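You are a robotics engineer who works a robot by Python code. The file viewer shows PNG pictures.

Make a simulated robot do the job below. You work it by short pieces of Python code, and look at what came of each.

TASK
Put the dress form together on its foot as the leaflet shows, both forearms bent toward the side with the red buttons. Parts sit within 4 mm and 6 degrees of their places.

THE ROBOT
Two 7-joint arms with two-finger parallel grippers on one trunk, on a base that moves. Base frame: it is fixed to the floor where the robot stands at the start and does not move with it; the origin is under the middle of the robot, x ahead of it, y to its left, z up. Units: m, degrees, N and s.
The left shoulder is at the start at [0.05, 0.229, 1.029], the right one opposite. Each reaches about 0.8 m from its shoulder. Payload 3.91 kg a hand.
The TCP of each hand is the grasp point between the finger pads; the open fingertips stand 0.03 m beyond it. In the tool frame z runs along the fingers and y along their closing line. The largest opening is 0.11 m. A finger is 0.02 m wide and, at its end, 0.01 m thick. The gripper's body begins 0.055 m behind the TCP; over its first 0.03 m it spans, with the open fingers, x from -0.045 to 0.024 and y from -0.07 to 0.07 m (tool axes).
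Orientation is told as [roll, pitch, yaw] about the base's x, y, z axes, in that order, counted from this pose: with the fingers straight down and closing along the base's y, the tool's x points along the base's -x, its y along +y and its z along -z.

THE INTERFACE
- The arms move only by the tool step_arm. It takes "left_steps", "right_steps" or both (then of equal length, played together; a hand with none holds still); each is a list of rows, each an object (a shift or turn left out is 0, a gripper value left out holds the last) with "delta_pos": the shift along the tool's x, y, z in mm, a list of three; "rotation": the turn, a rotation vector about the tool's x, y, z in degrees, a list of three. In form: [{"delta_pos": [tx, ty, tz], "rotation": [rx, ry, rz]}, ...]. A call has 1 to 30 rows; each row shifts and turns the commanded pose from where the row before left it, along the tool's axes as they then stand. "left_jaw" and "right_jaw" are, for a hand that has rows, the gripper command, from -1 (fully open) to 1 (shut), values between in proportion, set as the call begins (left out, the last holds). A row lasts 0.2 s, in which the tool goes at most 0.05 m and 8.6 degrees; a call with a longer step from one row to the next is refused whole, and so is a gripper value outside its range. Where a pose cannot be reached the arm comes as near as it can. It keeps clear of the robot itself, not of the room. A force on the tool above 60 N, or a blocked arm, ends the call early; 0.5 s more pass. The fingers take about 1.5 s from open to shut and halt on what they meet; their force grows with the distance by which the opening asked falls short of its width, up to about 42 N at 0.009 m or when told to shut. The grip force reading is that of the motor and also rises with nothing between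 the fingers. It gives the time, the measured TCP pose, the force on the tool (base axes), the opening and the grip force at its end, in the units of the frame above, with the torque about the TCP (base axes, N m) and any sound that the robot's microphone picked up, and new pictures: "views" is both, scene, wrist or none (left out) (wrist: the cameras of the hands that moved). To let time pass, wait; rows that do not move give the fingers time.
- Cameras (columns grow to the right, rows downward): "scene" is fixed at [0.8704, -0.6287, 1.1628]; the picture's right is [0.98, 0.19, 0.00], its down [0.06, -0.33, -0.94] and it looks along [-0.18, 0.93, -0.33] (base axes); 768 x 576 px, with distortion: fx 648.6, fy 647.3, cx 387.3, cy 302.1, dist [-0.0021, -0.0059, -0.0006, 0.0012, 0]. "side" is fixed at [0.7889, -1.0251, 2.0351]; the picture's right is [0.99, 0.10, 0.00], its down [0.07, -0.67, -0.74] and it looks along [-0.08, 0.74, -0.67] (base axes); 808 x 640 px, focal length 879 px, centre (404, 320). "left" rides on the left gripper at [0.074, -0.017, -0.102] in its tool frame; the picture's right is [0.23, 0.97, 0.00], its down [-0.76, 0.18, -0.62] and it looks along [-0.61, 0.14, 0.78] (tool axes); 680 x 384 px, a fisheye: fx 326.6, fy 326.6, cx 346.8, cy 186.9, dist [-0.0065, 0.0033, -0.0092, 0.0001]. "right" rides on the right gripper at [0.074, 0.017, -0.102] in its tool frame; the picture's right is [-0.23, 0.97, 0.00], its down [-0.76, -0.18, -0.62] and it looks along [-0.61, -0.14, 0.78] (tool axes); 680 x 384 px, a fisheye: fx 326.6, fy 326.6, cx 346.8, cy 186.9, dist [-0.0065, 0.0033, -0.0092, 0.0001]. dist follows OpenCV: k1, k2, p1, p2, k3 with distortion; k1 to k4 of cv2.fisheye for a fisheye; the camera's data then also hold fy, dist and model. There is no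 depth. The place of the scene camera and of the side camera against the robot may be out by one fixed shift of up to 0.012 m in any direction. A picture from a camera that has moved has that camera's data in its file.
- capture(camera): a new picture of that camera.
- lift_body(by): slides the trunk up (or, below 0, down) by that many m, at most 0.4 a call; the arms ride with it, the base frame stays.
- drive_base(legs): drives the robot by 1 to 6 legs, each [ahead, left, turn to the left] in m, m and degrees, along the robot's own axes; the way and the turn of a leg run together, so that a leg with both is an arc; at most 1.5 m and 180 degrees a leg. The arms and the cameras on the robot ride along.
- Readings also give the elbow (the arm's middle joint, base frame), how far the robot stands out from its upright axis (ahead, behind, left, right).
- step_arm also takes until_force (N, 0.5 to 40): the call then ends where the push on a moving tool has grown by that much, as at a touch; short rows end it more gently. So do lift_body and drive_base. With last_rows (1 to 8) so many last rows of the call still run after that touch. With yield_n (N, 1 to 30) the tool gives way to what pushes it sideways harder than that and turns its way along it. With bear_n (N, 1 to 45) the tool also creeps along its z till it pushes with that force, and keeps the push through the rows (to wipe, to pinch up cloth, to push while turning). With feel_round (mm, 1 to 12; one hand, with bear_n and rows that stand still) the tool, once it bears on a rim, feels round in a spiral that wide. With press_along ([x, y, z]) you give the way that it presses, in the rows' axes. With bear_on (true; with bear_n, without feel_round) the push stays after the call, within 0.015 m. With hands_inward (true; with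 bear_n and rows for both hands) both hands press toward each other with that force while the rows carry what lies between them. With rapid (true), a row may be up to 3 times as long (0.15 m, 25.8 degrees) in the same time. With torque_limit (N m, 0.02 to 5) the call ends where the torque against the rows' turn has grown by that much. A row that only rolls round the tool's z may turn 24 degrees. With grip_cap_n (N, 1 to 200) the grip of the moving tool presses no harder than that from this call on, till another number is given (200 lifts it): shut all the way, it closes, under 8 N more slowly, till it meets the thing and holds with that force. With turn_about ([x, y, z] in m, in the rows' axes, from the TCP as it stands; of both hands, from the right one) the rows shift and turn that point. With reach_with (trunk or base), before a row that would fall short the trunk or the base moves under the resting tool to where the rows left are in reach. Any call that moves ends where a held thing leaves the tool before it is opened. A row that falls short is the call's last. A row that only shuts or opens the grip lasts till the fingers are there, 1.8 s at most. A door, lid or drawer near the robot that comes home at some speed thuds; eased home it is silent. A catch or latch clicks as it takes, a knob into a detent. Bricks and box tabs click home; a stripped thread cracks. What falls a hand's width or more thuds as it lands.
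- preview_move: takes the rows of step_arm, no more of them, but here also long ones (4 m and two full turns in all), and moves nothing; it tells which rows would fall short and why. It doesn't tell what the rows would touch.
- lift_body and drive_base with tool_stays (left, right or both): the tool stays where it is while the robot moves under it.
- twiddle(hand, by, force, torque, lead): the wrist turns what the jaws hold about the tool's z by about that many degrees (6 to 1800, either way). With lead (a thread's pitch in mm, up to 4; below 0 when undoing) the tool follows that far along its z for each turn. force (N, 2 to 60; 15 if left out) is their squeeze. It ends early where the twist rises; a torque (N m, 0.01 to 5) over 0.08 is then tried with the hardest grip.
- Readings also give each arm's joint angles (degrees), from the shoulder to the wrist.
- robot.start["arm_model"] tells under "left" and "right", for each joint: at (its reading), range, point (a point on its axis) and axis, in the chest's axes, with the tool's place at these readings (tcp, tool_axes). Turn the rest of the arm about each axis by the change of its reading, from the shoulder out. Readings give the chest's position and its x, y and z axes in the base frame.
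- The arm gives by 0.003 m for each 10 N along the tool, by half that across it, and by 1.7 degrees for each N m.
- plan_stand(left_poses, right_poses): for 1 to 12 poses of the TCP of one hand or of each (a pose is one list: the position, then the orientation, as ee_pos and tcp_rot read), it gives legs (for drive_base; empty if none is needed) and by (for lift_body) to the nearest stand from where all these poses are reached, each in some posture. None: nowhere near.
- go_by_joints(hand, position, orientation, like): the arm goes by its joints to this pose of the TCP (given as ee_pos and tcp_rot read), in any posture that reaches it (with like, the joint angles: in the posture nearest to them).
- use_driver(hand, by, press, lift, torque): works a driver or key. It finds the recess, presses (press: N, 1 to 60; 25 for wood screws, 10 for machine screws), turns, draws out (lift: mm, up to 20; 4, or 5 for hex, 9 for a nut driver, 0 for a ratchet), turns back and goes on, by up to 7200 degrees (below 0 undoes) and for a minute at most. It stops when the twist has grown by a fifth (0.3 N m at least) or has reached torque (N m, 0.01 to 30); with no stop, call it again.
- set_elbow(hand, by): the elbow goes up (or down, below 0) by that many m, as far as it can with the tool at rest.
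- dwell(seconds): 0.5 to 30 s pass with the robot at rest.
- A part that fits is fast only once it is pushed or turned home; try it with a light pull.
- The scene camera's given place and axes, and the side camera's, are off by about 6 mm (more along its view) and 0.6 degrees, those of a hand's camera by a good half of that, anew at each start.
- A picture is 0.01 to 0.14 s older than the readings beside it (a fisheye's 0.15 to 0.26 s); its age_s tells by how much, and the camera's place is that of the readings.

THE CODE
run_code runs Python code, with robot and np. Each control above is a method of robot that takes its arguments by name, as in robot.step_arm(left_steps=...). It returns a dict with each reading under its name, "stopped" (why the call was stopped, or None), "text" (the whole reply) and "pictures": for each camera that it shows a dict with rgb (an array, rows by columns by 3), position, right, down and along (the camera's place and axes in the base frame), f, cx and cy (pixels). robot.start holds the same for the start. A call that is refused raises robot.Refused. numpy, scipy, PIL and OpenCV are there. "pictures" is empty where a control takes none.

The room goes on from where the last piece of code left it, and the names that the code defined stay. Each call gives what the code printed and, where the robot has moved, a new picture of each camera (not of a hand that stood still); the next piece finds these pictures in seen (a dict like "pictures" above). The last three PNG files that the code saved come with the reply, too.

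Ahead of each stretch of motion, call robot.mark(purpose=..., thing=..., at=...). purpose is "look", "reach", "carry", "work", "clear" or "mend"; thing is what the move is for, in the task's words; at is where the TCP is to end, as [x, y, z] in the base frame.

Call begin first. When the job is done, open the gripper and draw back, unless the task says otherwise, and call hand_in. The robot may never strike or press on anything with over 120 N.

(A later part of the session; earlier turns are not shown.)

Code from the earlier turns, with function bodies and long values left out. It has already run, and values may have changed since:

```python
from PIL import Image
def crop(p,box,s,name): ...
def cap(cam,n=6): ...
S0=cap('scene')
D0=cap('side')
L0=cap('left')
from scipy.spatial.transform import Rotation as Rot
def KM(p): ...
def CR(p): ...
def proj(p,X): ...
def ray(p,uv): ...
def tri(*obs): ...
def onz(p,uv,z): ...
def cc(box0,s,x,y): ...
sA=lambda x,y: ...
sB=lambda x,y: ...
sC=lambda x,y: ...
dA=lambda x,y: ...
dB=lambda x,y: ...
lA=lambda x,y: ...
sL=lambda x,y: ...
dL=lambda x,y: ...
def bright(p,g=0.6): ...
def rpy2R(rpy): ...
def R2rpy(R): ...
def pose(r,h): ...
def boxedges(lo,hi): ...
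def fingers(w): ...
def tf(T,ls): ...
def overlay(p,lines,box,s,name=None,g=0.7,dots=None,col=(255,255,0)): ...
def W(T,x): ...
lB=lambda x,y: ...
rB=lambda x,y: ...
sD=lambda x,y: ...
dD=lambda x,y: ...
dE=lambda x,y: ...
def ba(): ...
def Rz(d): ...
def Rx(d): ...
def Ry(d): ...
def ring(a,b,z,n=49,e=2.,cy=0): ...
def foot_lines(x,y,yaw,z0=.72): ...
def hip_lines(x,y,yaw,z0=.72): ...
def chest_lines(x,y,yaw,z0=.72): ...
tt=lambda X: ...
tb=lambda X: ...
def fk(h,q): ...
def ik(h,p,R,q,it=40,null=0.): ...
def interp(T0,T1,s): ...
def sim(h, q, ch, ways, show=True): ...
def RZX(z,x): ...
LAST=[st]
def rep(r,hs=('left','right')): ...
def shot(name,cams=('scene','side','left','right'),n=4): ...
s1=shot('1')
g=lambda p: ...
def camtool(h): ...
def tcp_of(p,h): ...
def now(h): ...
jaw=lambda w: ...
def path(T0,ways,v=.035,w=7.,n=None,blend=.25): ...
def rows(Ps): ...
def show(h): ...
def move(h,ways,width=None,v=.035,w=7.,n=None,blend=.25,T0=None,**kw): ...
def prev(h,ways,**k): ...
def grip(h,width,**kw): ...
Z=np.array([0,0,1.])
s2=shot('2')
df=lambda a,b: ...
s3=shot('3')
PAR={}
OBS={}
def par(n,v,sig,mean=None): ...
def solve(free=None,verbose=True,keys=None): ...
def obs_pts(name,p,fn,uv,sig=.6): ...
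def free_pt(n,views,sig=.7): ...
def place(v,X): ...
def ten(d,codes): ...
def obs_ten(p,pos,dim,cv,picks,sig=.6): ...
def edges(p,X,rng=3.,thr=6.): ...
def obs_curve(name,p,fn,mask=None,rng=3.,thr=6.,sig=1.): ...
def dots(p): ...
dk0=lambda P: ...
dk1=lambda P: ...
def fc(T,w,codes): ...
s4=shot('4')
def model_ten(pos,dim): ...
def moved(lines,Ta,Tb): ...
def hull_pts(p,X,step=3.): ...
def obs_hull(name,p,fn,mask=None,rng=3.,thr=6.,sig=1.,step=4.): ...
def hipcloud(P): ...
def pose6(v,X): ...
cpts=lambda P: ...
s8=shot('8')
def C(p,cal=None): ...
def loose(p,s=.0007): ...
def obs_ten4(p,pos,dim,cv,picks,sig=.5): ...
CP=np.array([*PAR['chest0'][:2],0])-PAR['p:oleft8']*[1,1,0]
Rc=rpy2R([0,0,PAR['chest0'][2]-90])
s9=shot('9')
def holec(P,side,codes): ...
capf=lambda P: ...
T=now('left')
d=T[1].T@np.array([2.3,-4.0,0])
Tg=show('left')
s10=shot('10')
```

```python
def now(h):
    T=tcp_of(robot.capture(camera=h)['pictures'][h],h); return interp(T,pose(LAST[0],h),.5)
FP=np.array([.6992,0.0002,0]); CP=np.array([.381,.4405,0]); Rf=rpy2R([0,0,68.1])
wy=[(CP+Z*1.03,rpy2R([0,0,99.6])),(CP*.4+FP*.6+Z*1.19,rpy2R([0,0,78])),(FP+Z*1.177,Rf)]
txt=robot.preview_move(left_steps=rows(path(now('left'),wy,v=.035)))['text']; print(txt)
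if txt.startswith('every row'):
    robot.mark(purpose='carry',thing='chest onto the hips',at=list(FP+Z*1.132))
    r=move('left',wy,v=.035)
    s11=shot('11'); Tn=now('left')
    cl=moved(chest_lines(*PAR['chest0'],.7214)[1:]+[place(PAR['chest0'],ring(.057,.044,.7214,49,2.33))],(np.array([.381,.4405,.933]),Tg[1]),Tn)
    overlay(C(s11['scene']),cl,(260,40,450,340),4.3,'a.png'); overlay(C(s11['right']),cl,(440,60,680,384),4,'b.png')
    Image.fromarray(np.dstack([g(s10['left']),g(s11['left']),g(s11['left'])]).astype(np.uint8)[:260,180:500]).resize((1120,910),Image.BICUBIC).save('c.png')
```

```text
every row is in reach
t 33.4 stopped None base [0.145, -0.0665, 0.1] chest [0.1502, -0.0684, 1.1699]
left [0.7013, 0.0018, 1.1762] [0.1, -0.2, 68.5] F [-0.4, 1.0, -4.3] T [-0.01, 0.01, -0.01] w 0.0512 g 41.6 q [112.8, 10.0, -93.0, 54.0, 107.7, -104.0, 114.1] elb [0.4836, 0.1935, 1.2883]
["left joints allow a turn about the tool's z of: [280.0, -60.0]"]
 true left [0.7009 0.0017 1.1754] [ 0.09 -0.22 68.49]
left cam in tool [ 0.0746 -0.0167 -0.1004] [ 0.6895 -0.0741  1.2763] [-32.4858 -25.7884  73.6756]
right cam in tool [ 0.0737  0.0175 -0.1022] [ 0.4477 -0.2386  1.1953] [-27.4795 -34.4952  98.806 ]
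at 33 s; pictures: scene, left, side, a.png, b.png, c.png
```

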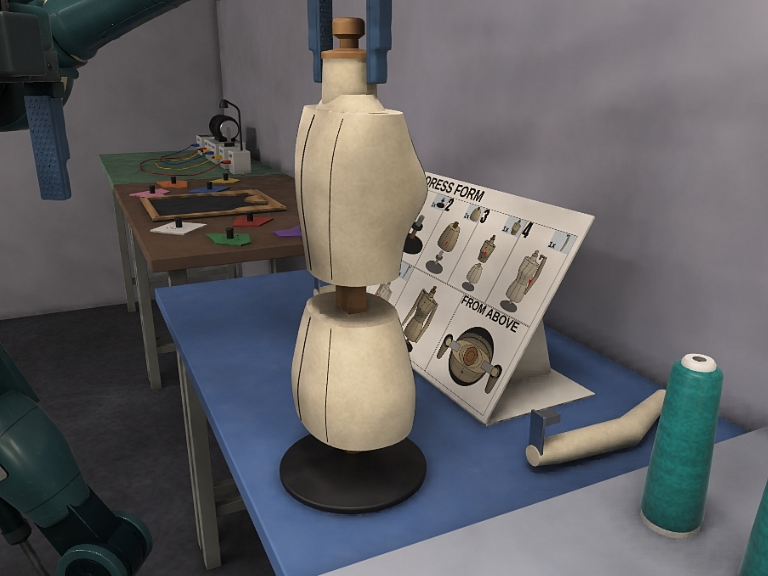

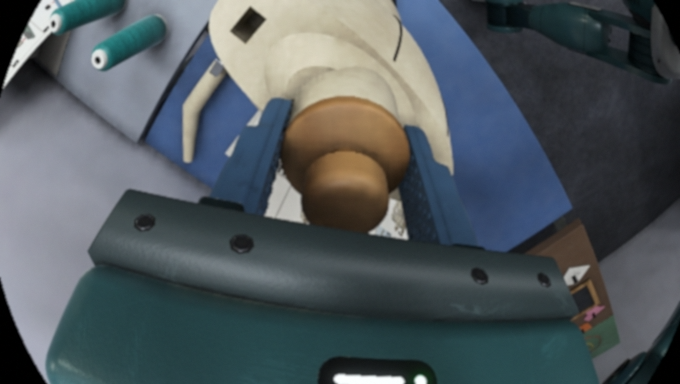

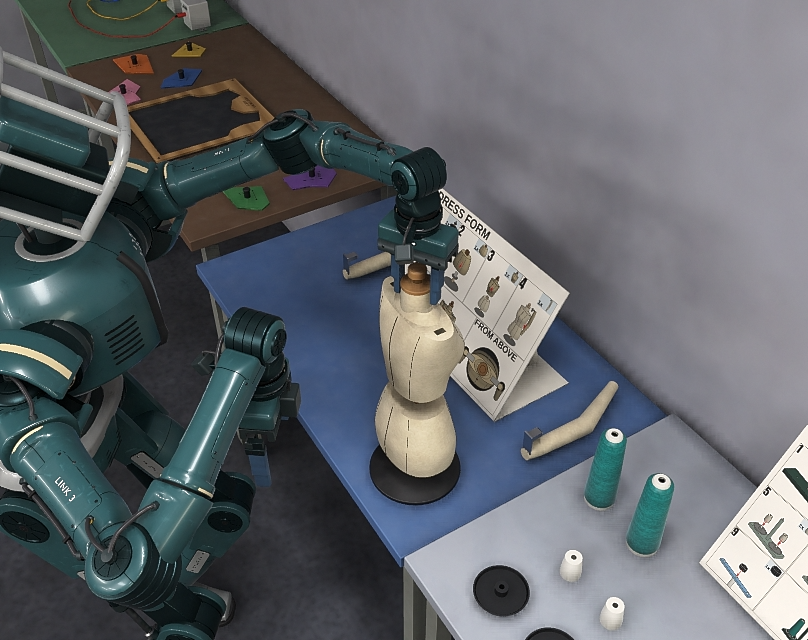

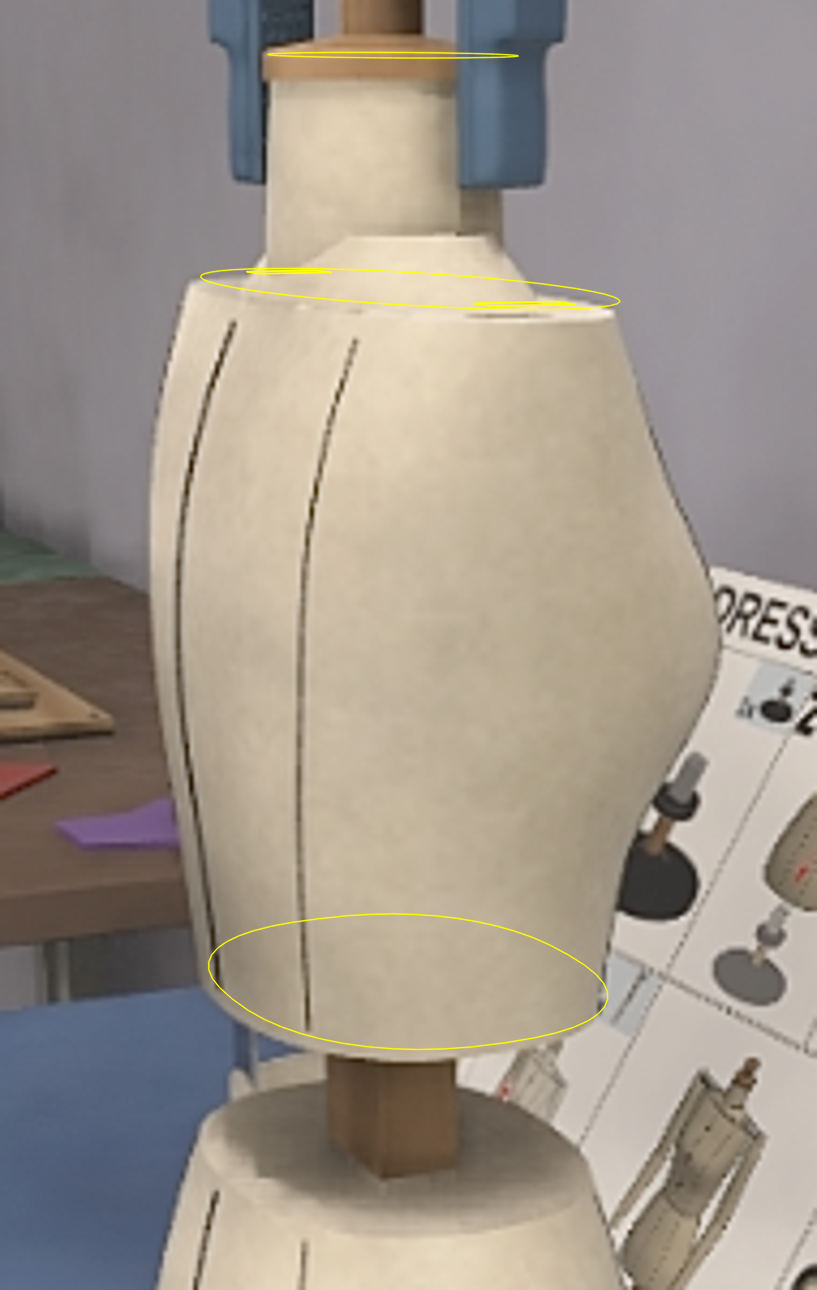

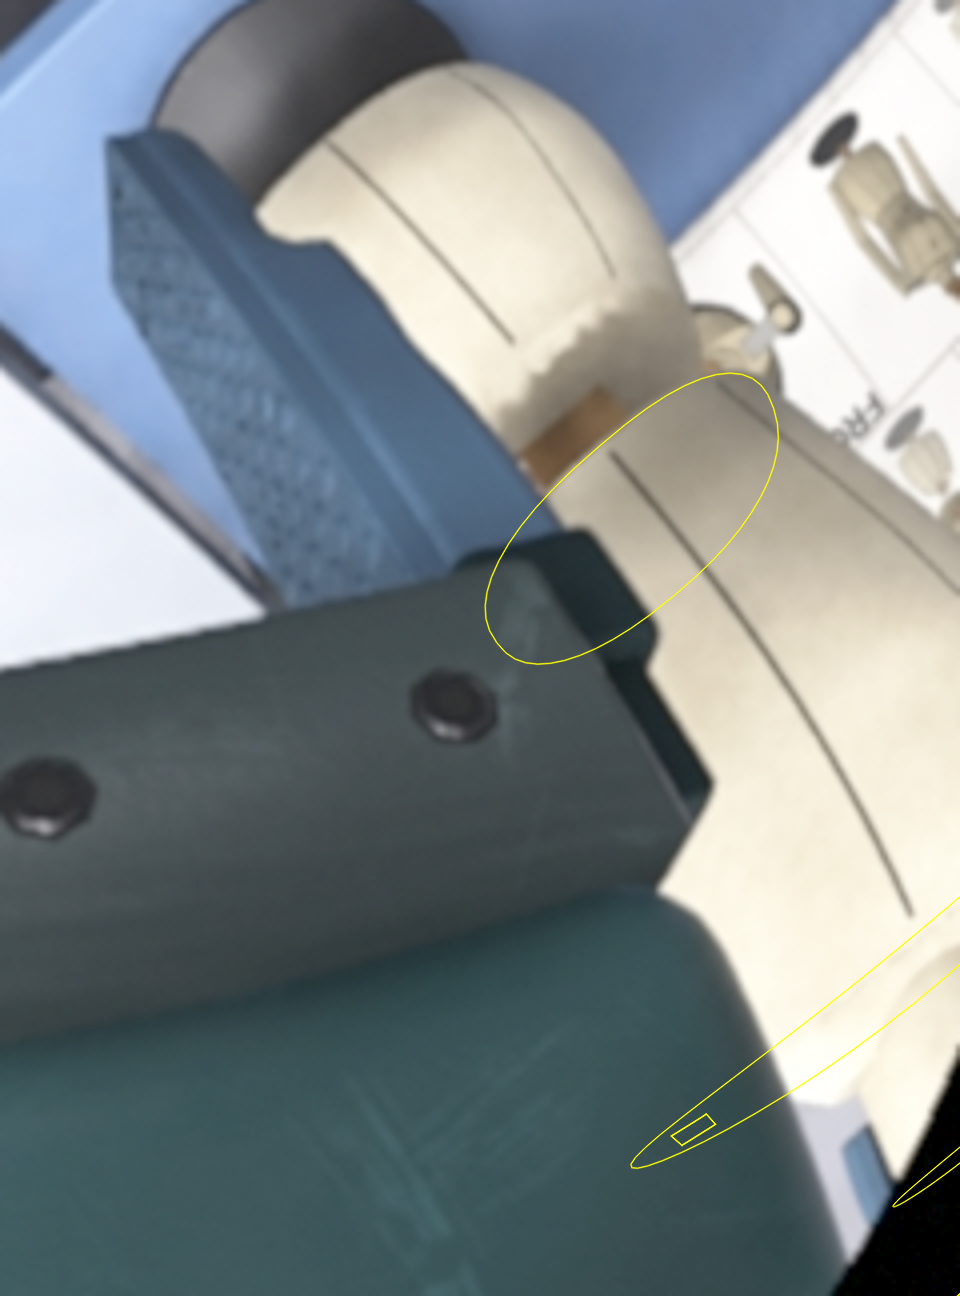

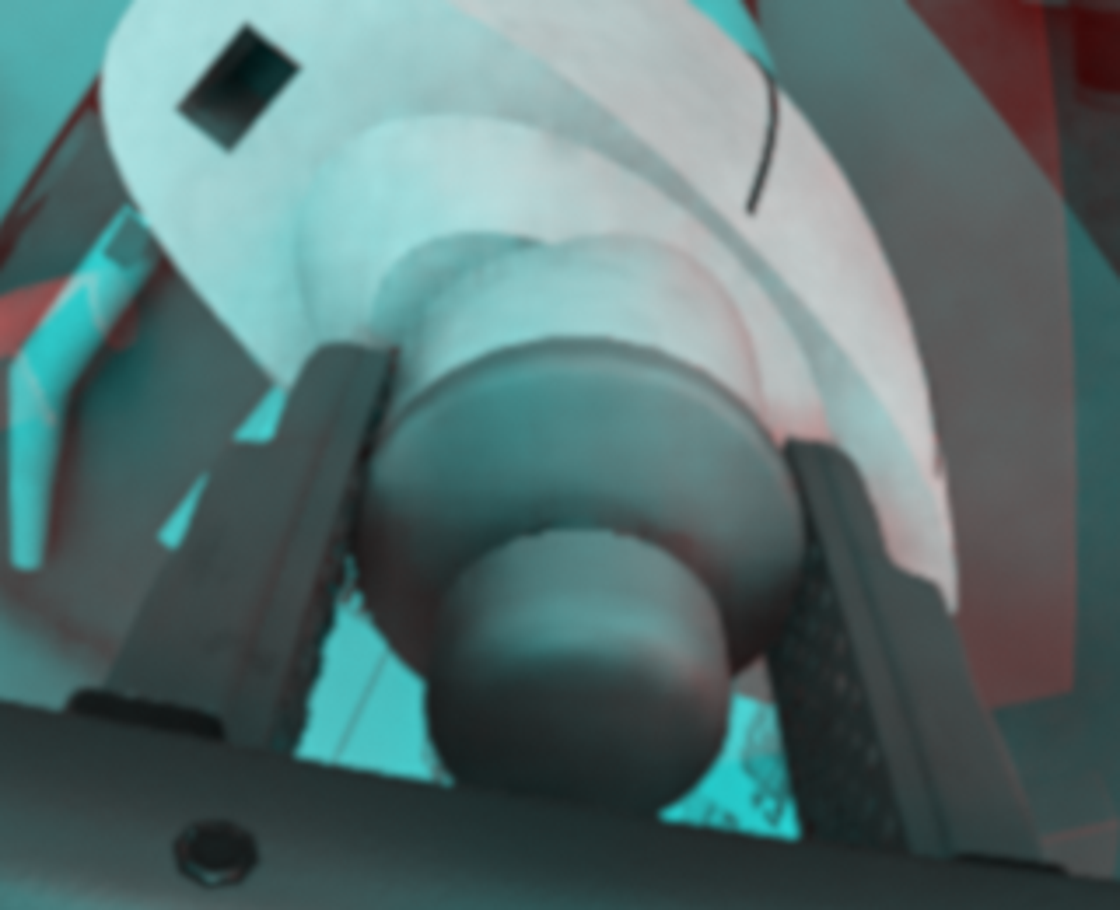

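```python
def onplane(p,uv,P0,n):
    o,d=ray(C(p),uv); return o+d*((P0-o)@n)/(d@n)
h8=PAR['hip8']; Rl=Rz(h8[2]); O=np.array([h8[0],h8[1],0])
for n,uv in(('chest',(612,453)),('hips',(513,343))):
    print(n,(onplane(s11['right'],cc((440,60),4,*uv),O+Rl[:,1]*.045,Rl[:,1])-O)@Rl)
par('cb',[.7005,.001,127.2,.962],[.005,.005,.3,.002]); par('waist',[.0568,.0437],.001)
f=lambda P:place(P['cb'],ring(*P['waist'],P['cb'][3],73,2.33)); f2=lambda P:place(P['hip8'],ring(*P['waist'],P['hten'][2]+P['hip8'][3],73,2.33))
front=lambda p,fn:(lambda u,v:((fn(PAR)-fn(PAR).mean(0))[:,:2]@(p['position']-fn(PAR).mean(0))[:2])>0)
obs_curve('cb',s11['scene'],f,front(s11['scene'],f),3,4); obs_curve('cb',s11['side'],f,front(s11['side'],f),3,4)
obs_curve('hw',s8['scene'],f2,lambda u,v:~front(s8['scene'],f2)(u,v)&(u<333),3,4); obs_curve('hw',s8['side'],f2,lambda u,v:~front(s8['side'],f2)(u,v),3,4)
ks=['cb@sc11','cb@si11','hw@sc8','hw@si8']; solve(['cb','waist'],True,ks); print(h8)
a=overlay(C(s11['scene']),[f(PAR),f2(PAR)],(295,245,410,345),7,dots=dots(s11['scene'])); b=overlay(C(s11['side']),[f(PAR),f2(PAR)],(365,345,465,445),7,dots=dots(s11['side']))
Image.fromarray(np.hstack([a,b])).save('a.png')
for k in ks: OBS.pop(k)
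```

```text
chest [0.0019 0.045  0.9725]
hips [0.0008 0.045  0.9182]
cb [  0.701    0.0002 127.1012   0.9619] +- [0.0004 0.0008 0.2976 0.0004]
waist [0.0574 0.0441] +- [0.0004 0.0003]
{'cb@sc11': 0.7, 'cb@si11': 0.9, 'hw@sc8': 0.2, 'hw@si8': 0.2}
[  0.6988  -0.0007 127.138    0.0752]
at 33 s; pictures: a.png
```

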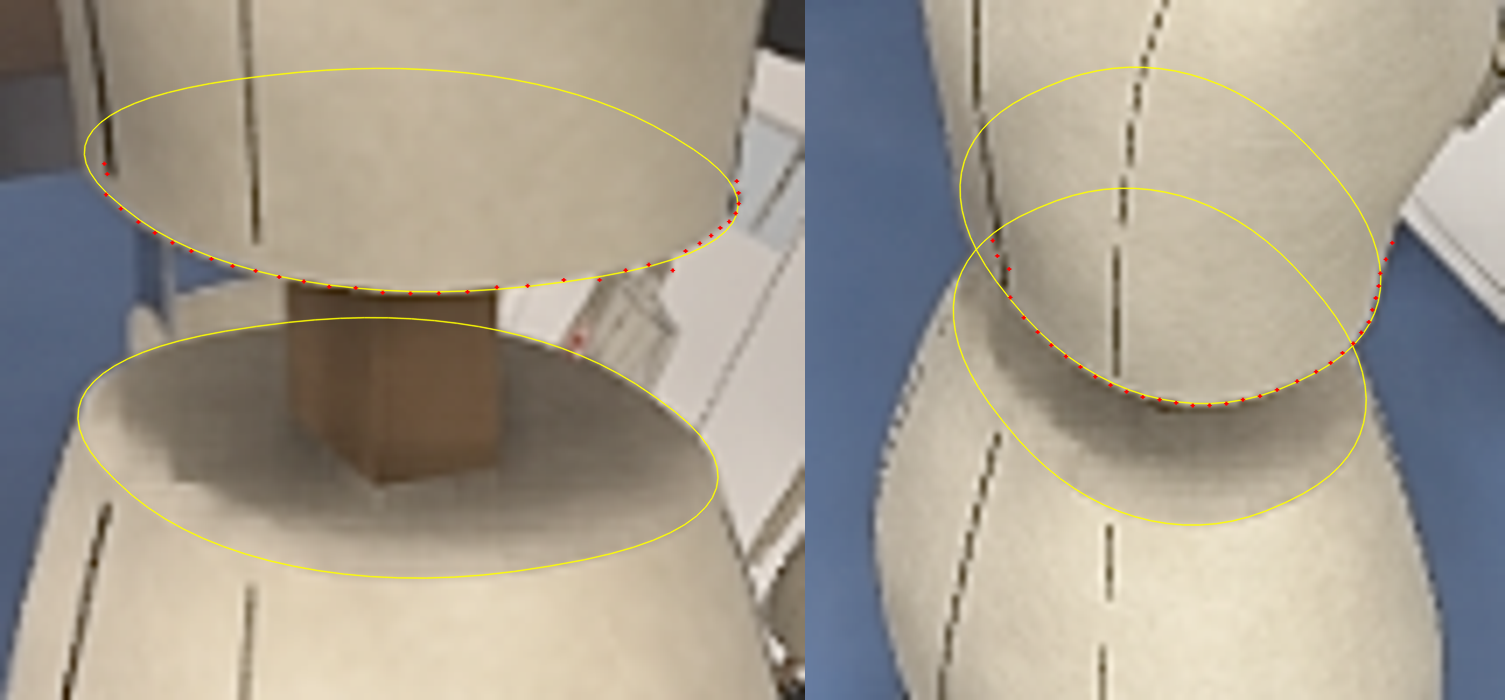

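```python
T=now('left'); p=T[0]+np.array([-.001,-.0015,0]); R=rpy2R([0,0,68.2])
r=move('left',[([p[0],p[1],1.168],R),([p[0],p[1],1.124],R)],v=.004,until_force=9)
```

```text
t 35.2 stopped stopped in row 7 (left hand): the force on the tool changed by as much as was asked; the commanded pose now lies on the row's line, as far along as the tool got base [0.145, -0.0665, 0.1] chest [0.15, -0.0684, 1.1698]
left [0.7003, -0.0004, 1.1651] [-0.4, 0.1, 68.0] F [0.2, -0.6, -1.8] T [0.01, 0.06, -0.02] w 0.0512 g 41.6 q [112.5, 11.0, -94.2, 56.4, 108.5, -101.8, 114.6] elb [0.4821, 0.2038, 1.2872]
["left joints allow a turn about the tool's z of: [280.0, -60.0]", "stopped in row 7 (left hand): the force on the tool changed by as much as was asked; the commanded pose now lies on the row's line, as far along as the tool got"]
 true left [ 0.6998 -0.0002  1.1654] [-0.35  0.11 67.93]
at 35 s; pictures: scene, left, side
```

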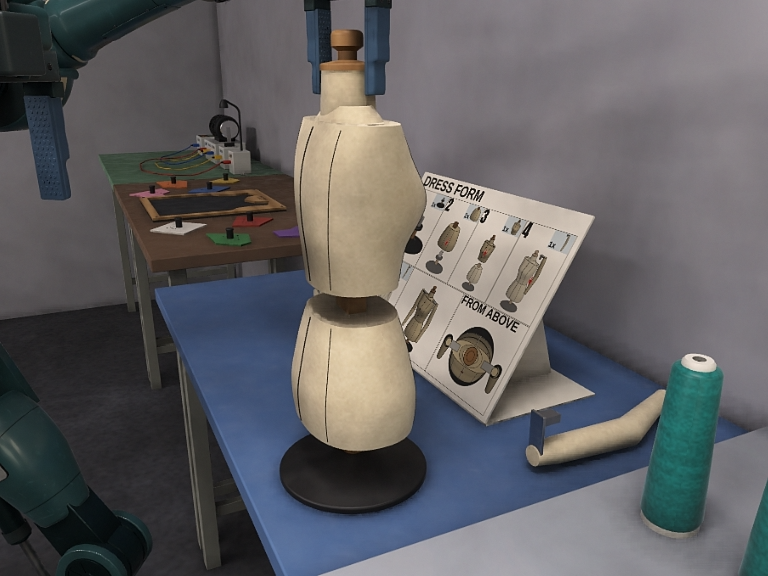

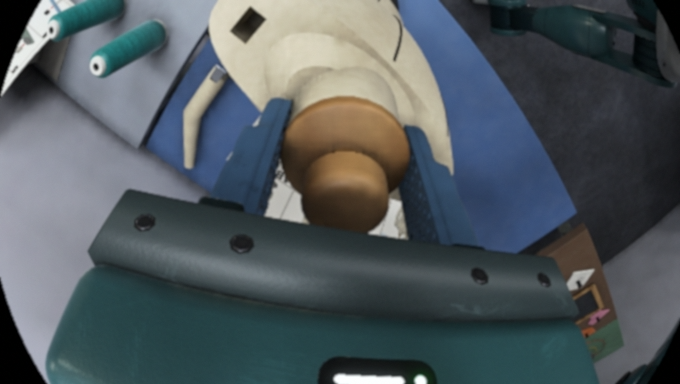

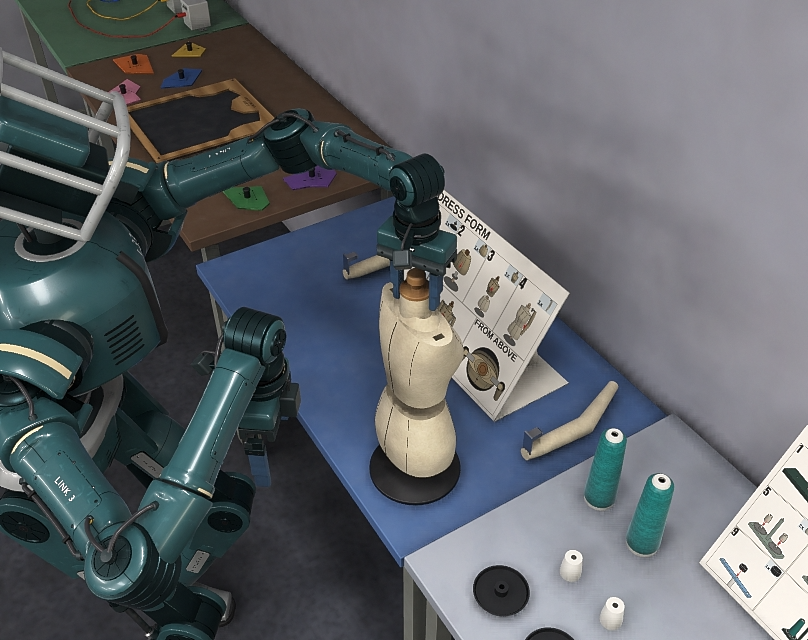

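```python
s12=shot('12')
par('cb',[.699,-.002,126.8,.951],[.005,.005,.3,.0007])
obs_curve('cb',s12['scene'],f,lambda u,v:front(s12['scene'],f)(u,v)&(u>313),3,4); obs_curve('cb',s12['side'],f,lambda u,v:front(s12['side'],f)(u,v)&(u>395)&(u<445),3,4)
ks=['cb@sc12','cb@si12']; solve(['cb'],True,ks); print(h8)
for k in ks: OBS.pop(k)
a=overlay(C(s12['scene']),[f(PAR),f2(PAR)],(295,245,410,345),7,dots=dots(s12['scene'])); b=overlay(C(s12['side']),[f(PAR),f2(PAR)],(365,345,465,445),7,dots=dots(s12['side']))
Image.fromarray(np.hstack([a,b])).save('a.png')
overlay(C(s12['right']),[],(540,100,650,210),10,'b.png')
Image.fromarray(np.dstack([g(s11['scene']),g(s12['scene']),g(s12['scene'])]).astype(np.uint8)[240:530,260:450]).resize((760,1160),Image.BICUBIC).save('c.png')
```

```text
left cam in tool [ 0.0739 -0.0164 -0.1026] [ 0.6872 -0.0746  1.2679] [-32.5227 -25.6894  73.8425]
right cam in tool [ 0.0736  0.0174 -0.1022] [ 0.4475 -0.2387  1.1953] [-27.478  -34.4897  98.8324]
cb [  0.7001  -0.0032 126.798    0.9518] +- [0.0004 0.0007 0.2997 0.0004]
{'cb@sc12': 1.0, 'cb@si12': 0.5}
[  0.6988  -0.0007 127.138    0.0752]
at 35 s; pictures: a.png, b.png, c.png
```

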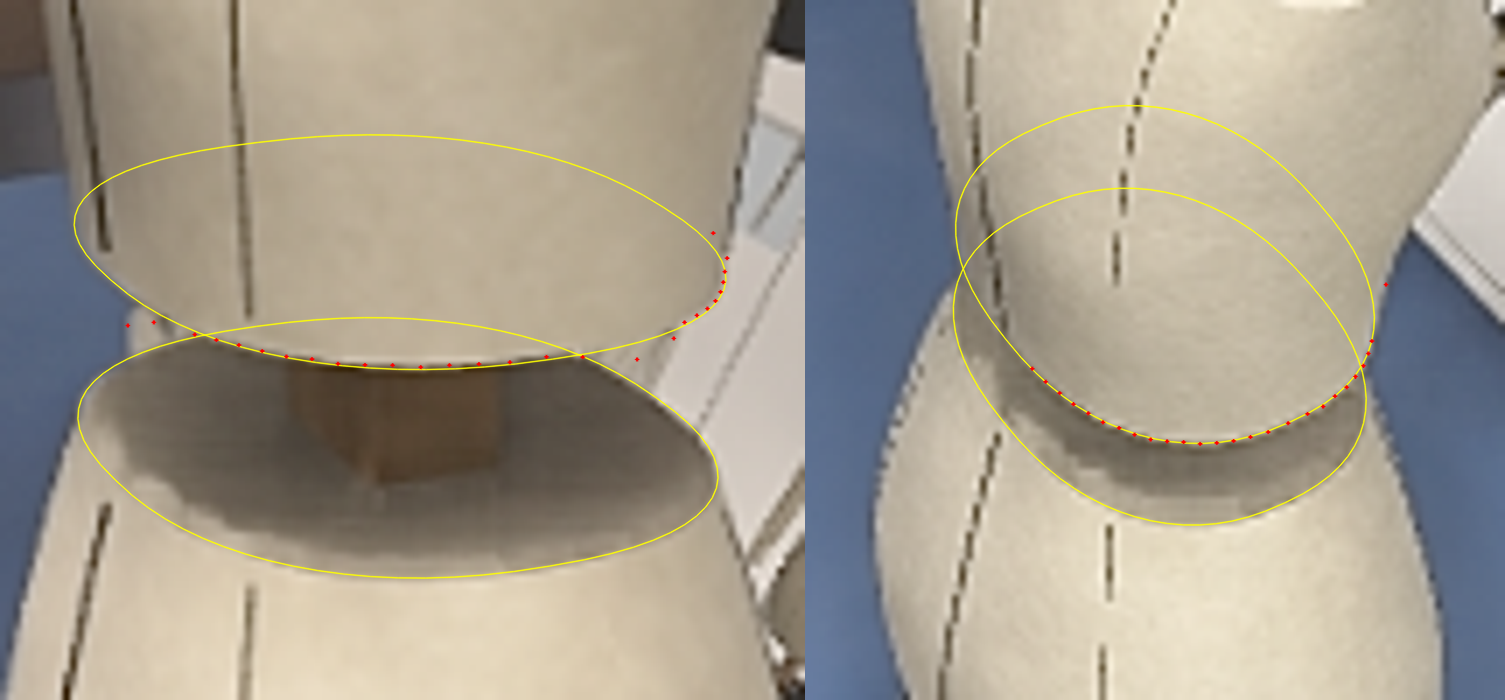

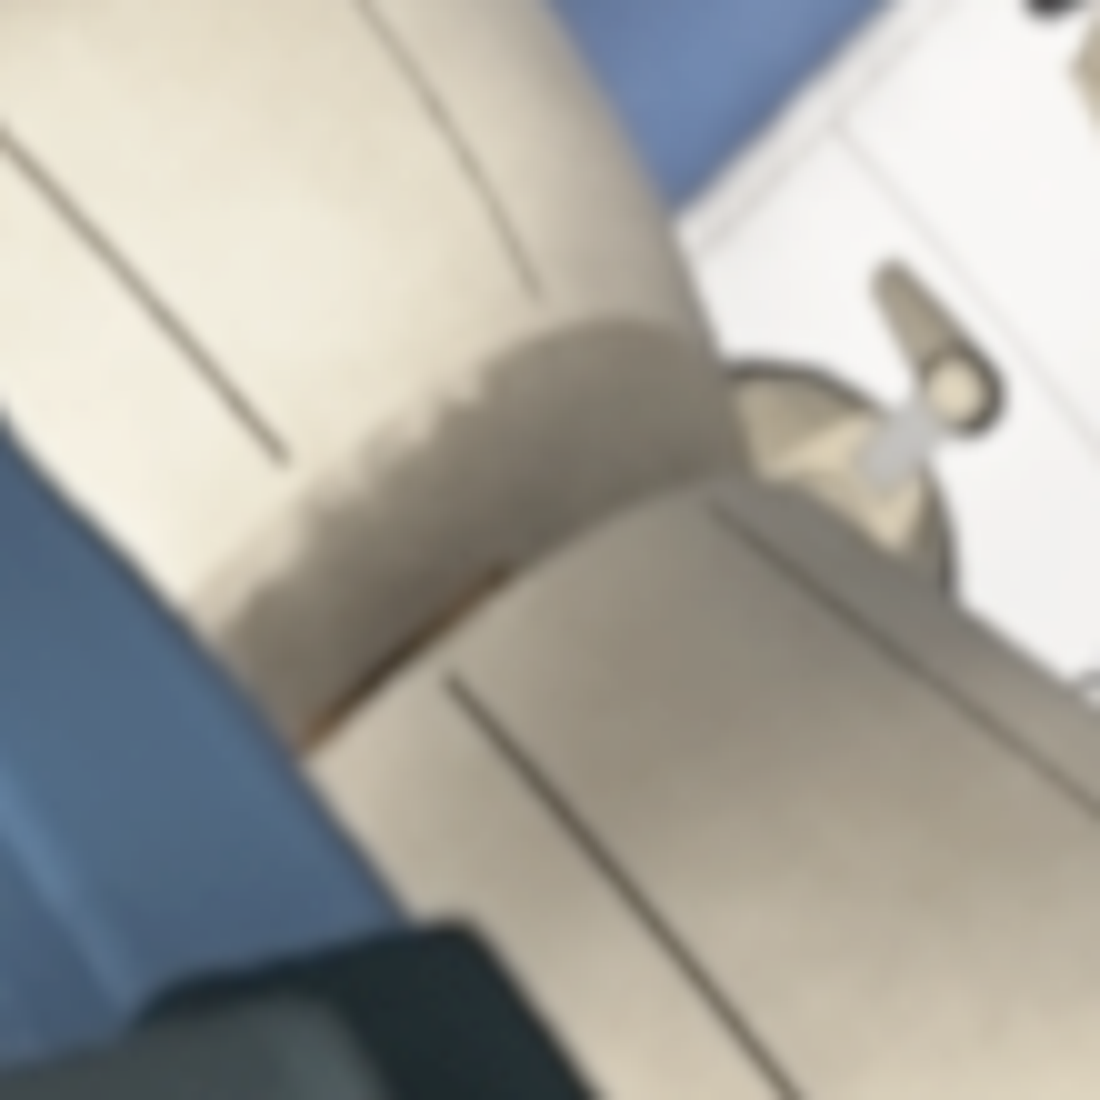

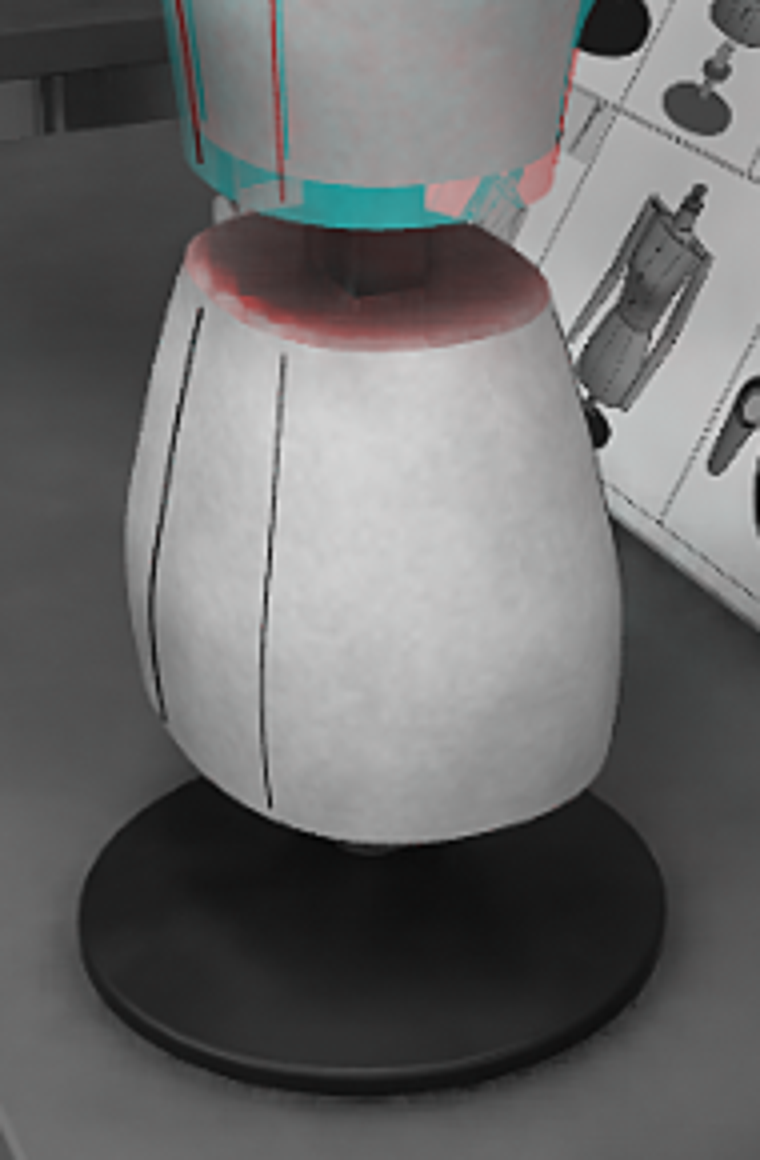

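```python
for n,uv,b in(('chest',(447,675),.045),('hips',(287,464),.045),('chest2',(712,511),.0365),('hips2',(540,298),.0365)):
    print(n,(onplane(s12['right'],cc((540,100),10,*uv),O+Rl[:,1]*b,Rl[:,1])-O)@Rl)
print('centre seam chest',(tri((C(s12['right']),cc((540,100),10,447,675)),(C(s12['scene']),cc((295,245),7,106,250)))[0]-O)@Rl)
print('centre seam hips',(tri((C(s12['right']),cc((540,100),10,287,464)),(C(s12['scene']),cc((295,245),7,107,505)))[0]-O)@Rl)
for n,uv in(('chest',(249,318)),('hips',(251,585))): print(n,(onplane(s12['scene'],cc((295,245),7,*uv),O-Rl[:,0]*.038,Rl[:,0])-O)@Rl)
```

```text
chest [-0.0013  0.045   0.9588]
hips [0.0007 0.045  0.9191]
chest2 [0.0364 0.0365 0.9596]
hips2 [0.04   0.0365 0.9185]
centre seam chest [-0.0011  0.0441  0.9567]
centre seam hips [0.0008 0.0444 0.9168]
chest [-0.038   0.0367  0.9558]
hips [-0.038   0.0373  0.9161]
at 35 s; pictures: none, as the robot has not moved
```

```python
def nudge(h,d_mm,rot=(0,0,0),n=1,**kw):
    R=now(h)[1]; row=dict(delta_pos=(R.T@np.array(d_mm,float)/n).tolist(),rotation=(R.T@np.array(rot,float)/n).tolist())
    r=rep(robot.step_arm(**{h+'_steps':[row]*n},**kw),(h,)); show(h); return r
r=nudge('left',[-1.8,.7,1.5],[.25,-.05,0],2)
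s13=shot('13')
def chk(s,z):
    par('cb',[.699,-.001,126.8,z],[.005,.005,.3,.0007])
    obs_curve('cb',s['scene'],f,lambda u,v:front(s['scene'],f)(u,v)&(u>322),3,4); obs_curve('cb',s['side'],f,lambda u,v:front(s['side'],f)(u,v)&(u>395)&(u<445),3,4)
    ks=['cb@sc'+s['scene']['shot'],'cb@si'+s['scene']['shot']]; solve(['cb'],False,ks); print((np.array([*PAR['cb'][:2],PAR['cb'][3]])-O)@Rl)
    for k in ks: OBS.pop(k)
chk(s12,.951); chk(s13,.953)
a=overlay(C(s13['scene']),[],(295,245,410,345),7); b=overlay(C(s13['right']),[],(540,110,640,210),7)
Image.fromarray(np.hstack([a,b])).save('a.png')
```

```text
t 35.9 stopped None base [0.145, -0.0665, 0.1] chest [0.1501, -0.0683, 1.1699]
left [0.6972, -0.0009, 1.167] [0.0, -0.1, 68.0] F [-0.4, -1.0, -3.9] T [0.0, -0.01, 0.02] w 0.0512 g 41.2 q [112.7, 10.8, -94.2, 56.5, 108.6, -102.3, 114.9] elb [0.4848, 0.1977, 1.2865]
["left joints allow a turn about the tool's z of: [280.0, -60.0]"]
 true left [ 0.6974 -0.0008  1.1664] [ 0.03 -0.2  67.99]
left cam in tool [ 0.074  -0.0177 -0.1005] [ 0.6858 -0.0763  1.2674] [-32.6497 -25.8624  73.6666]
right cam in tool [ 0.0737  0.0175 -0.1022] [ 0.4476 -0.2385  1.1954] [-27.4853 -34.4971  98.8174]
[-0.0027  0.0004  0.9518]
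[-0.0006  0.002   0.9532]
at 36 s; pictures: scene, side, a.png
```

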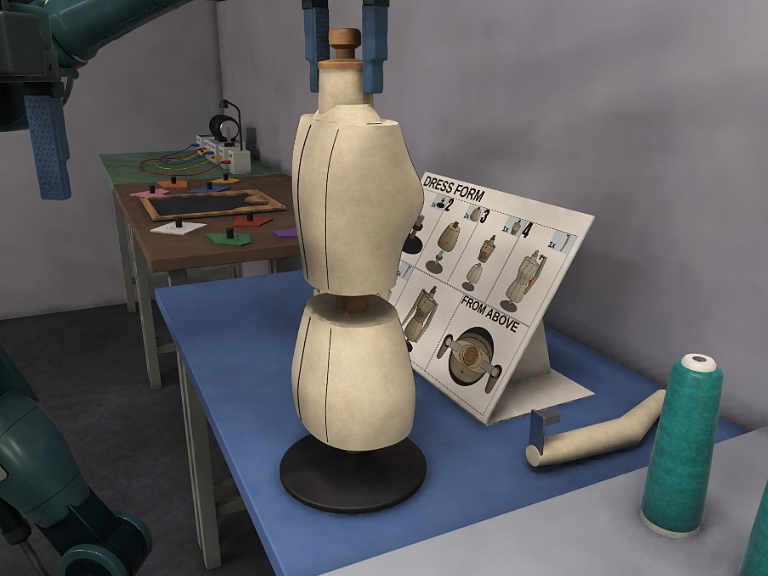

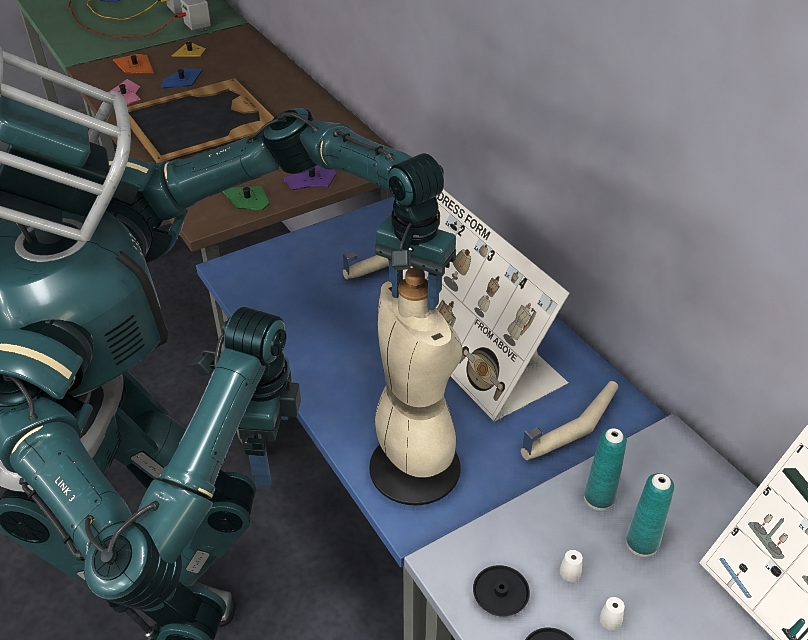

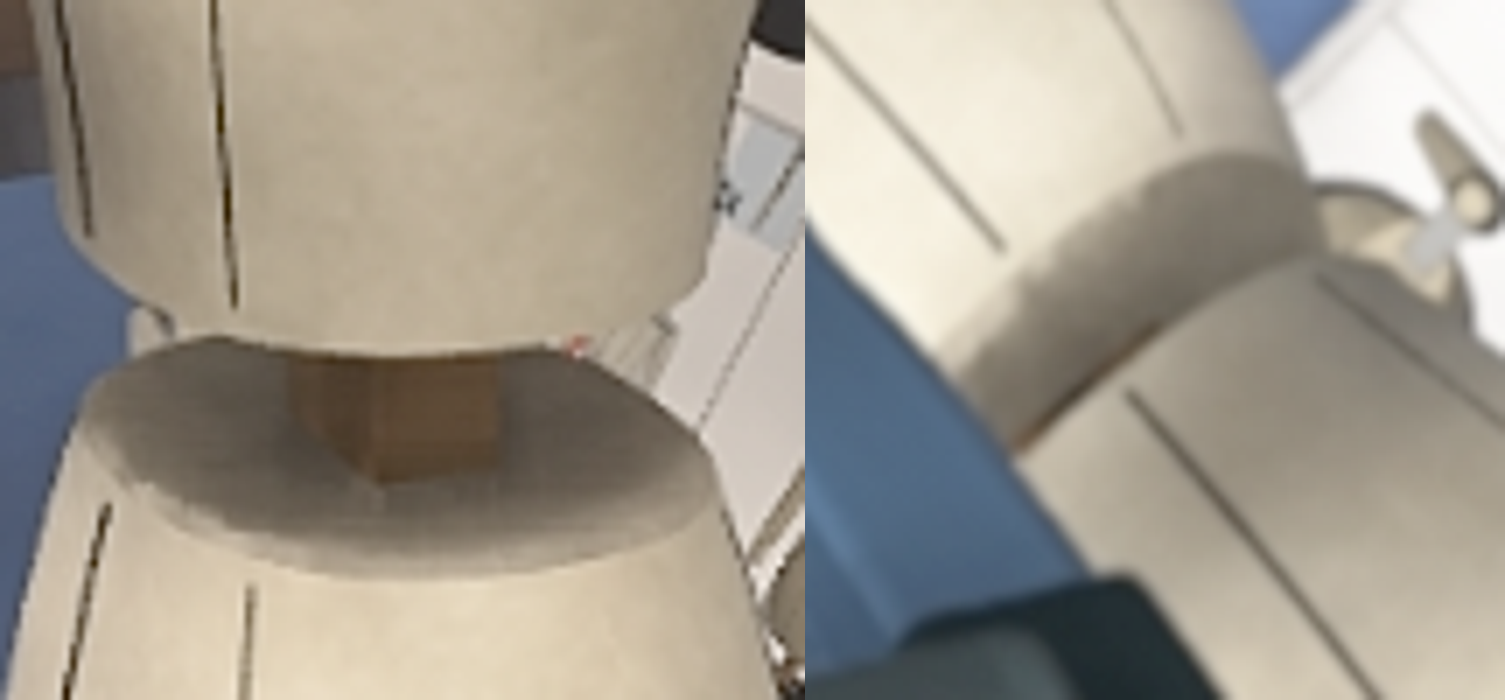

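```python
def steps(h,ds,**kw):
    R=now(h)[1]; r=rep(robot.step_arm(**{h+'_steps':[dict(delta_pos=(R.T@np.array(d,float)).tolist()) for d in ds]},**kw),(h,)); show(h); return r
r=steps('left',[[1.0,1.0,0],[0,0,-1],[0,0,-2]]+[[0,0,-4]]*10,until_force=9)
```

```text
t 39.0 stopped stopped in row 13 (left hand): the force on the tool changed by as much as was asked; the commanded pose now lies on the row's line, as far along as the tool got base [0.145, -0.0665, 0.1] chest [0.1499, -0.0684, 1.1698]
left [0.6979, 0.0004, 1.1334] [-0.1, -0.1, 68.1] F [-0.1, -0.5, -2.1] T [-0.05, 0.06, 0.01] w 0.0512 g 41.7 q [109.4, 12.8, -94.4, 60.8, 106.5, -99.2, 116.6] elb [0.4891, 0.2071, 1.2724]
["left joints allow a turn about the tool's z of: [290.0, -60.0]", "stopped in row 13 (left hand): the force on the tool changed by as much as was asked; the commanded pose now lies on the row's line, as far along as the tool got"]
 true left [0.6979 0.0011 1.1337] [-0.03 -0.12 68.03]
at 39 s; pictures: scene, left, side
```

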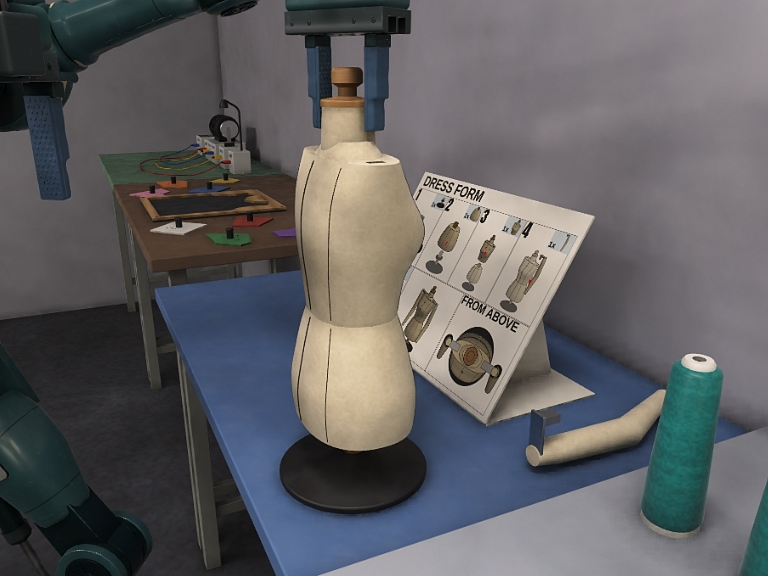

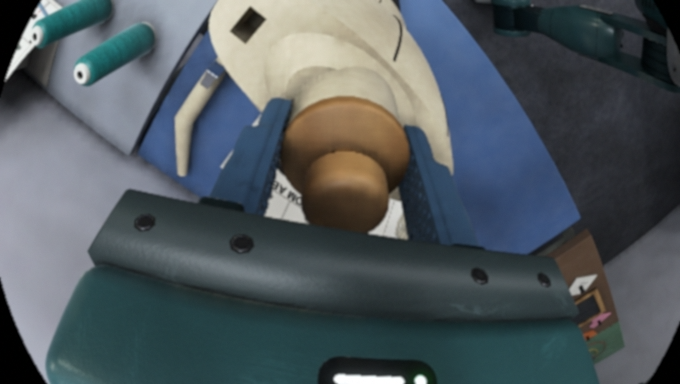

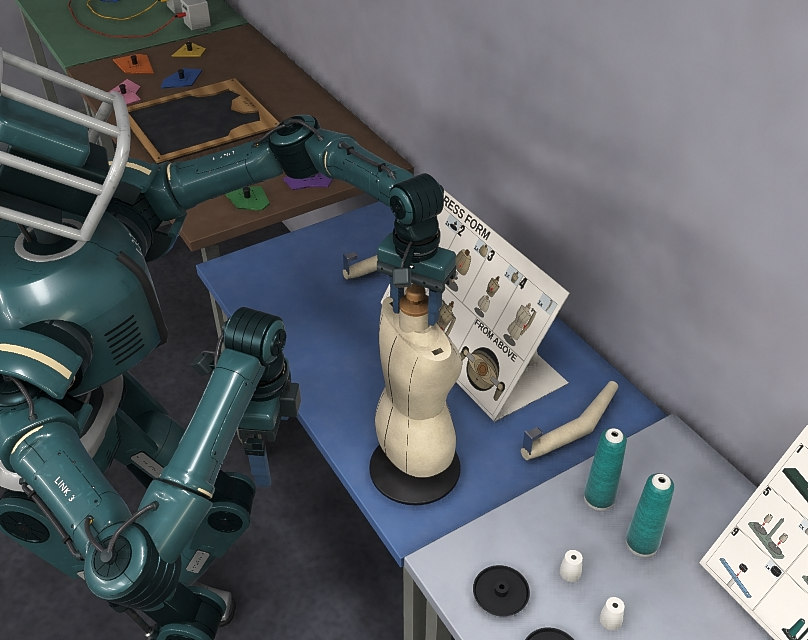

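```python
s14=shot('14')
overlay(s14['left'],[],(160,50,240,185),8,'a.png')
a=overlay(S0,[],(520,400,570,472),13); b=overlay(D0,[],(516,420,552,466),20)
Image.fromarray(np.hstack([a[:920],b])).save('b.png')
overlay(s10['left'],[],(45,65,230,155),8,'c.png');
```

```text
left cam in tool [ 0.0728 -0.0169 -0.1025] [ 0.6862 -0.0735  1.2358] [-32.6    -25.728   73.8332]
right cam in tool [ 0.0737  0.0175 -0.1021] [ 0.4474 -0.2387  1.1953] [-27.4811 -34.4932  98.8322]
at 39 s; pictures: a.png, b.png, c.png
```

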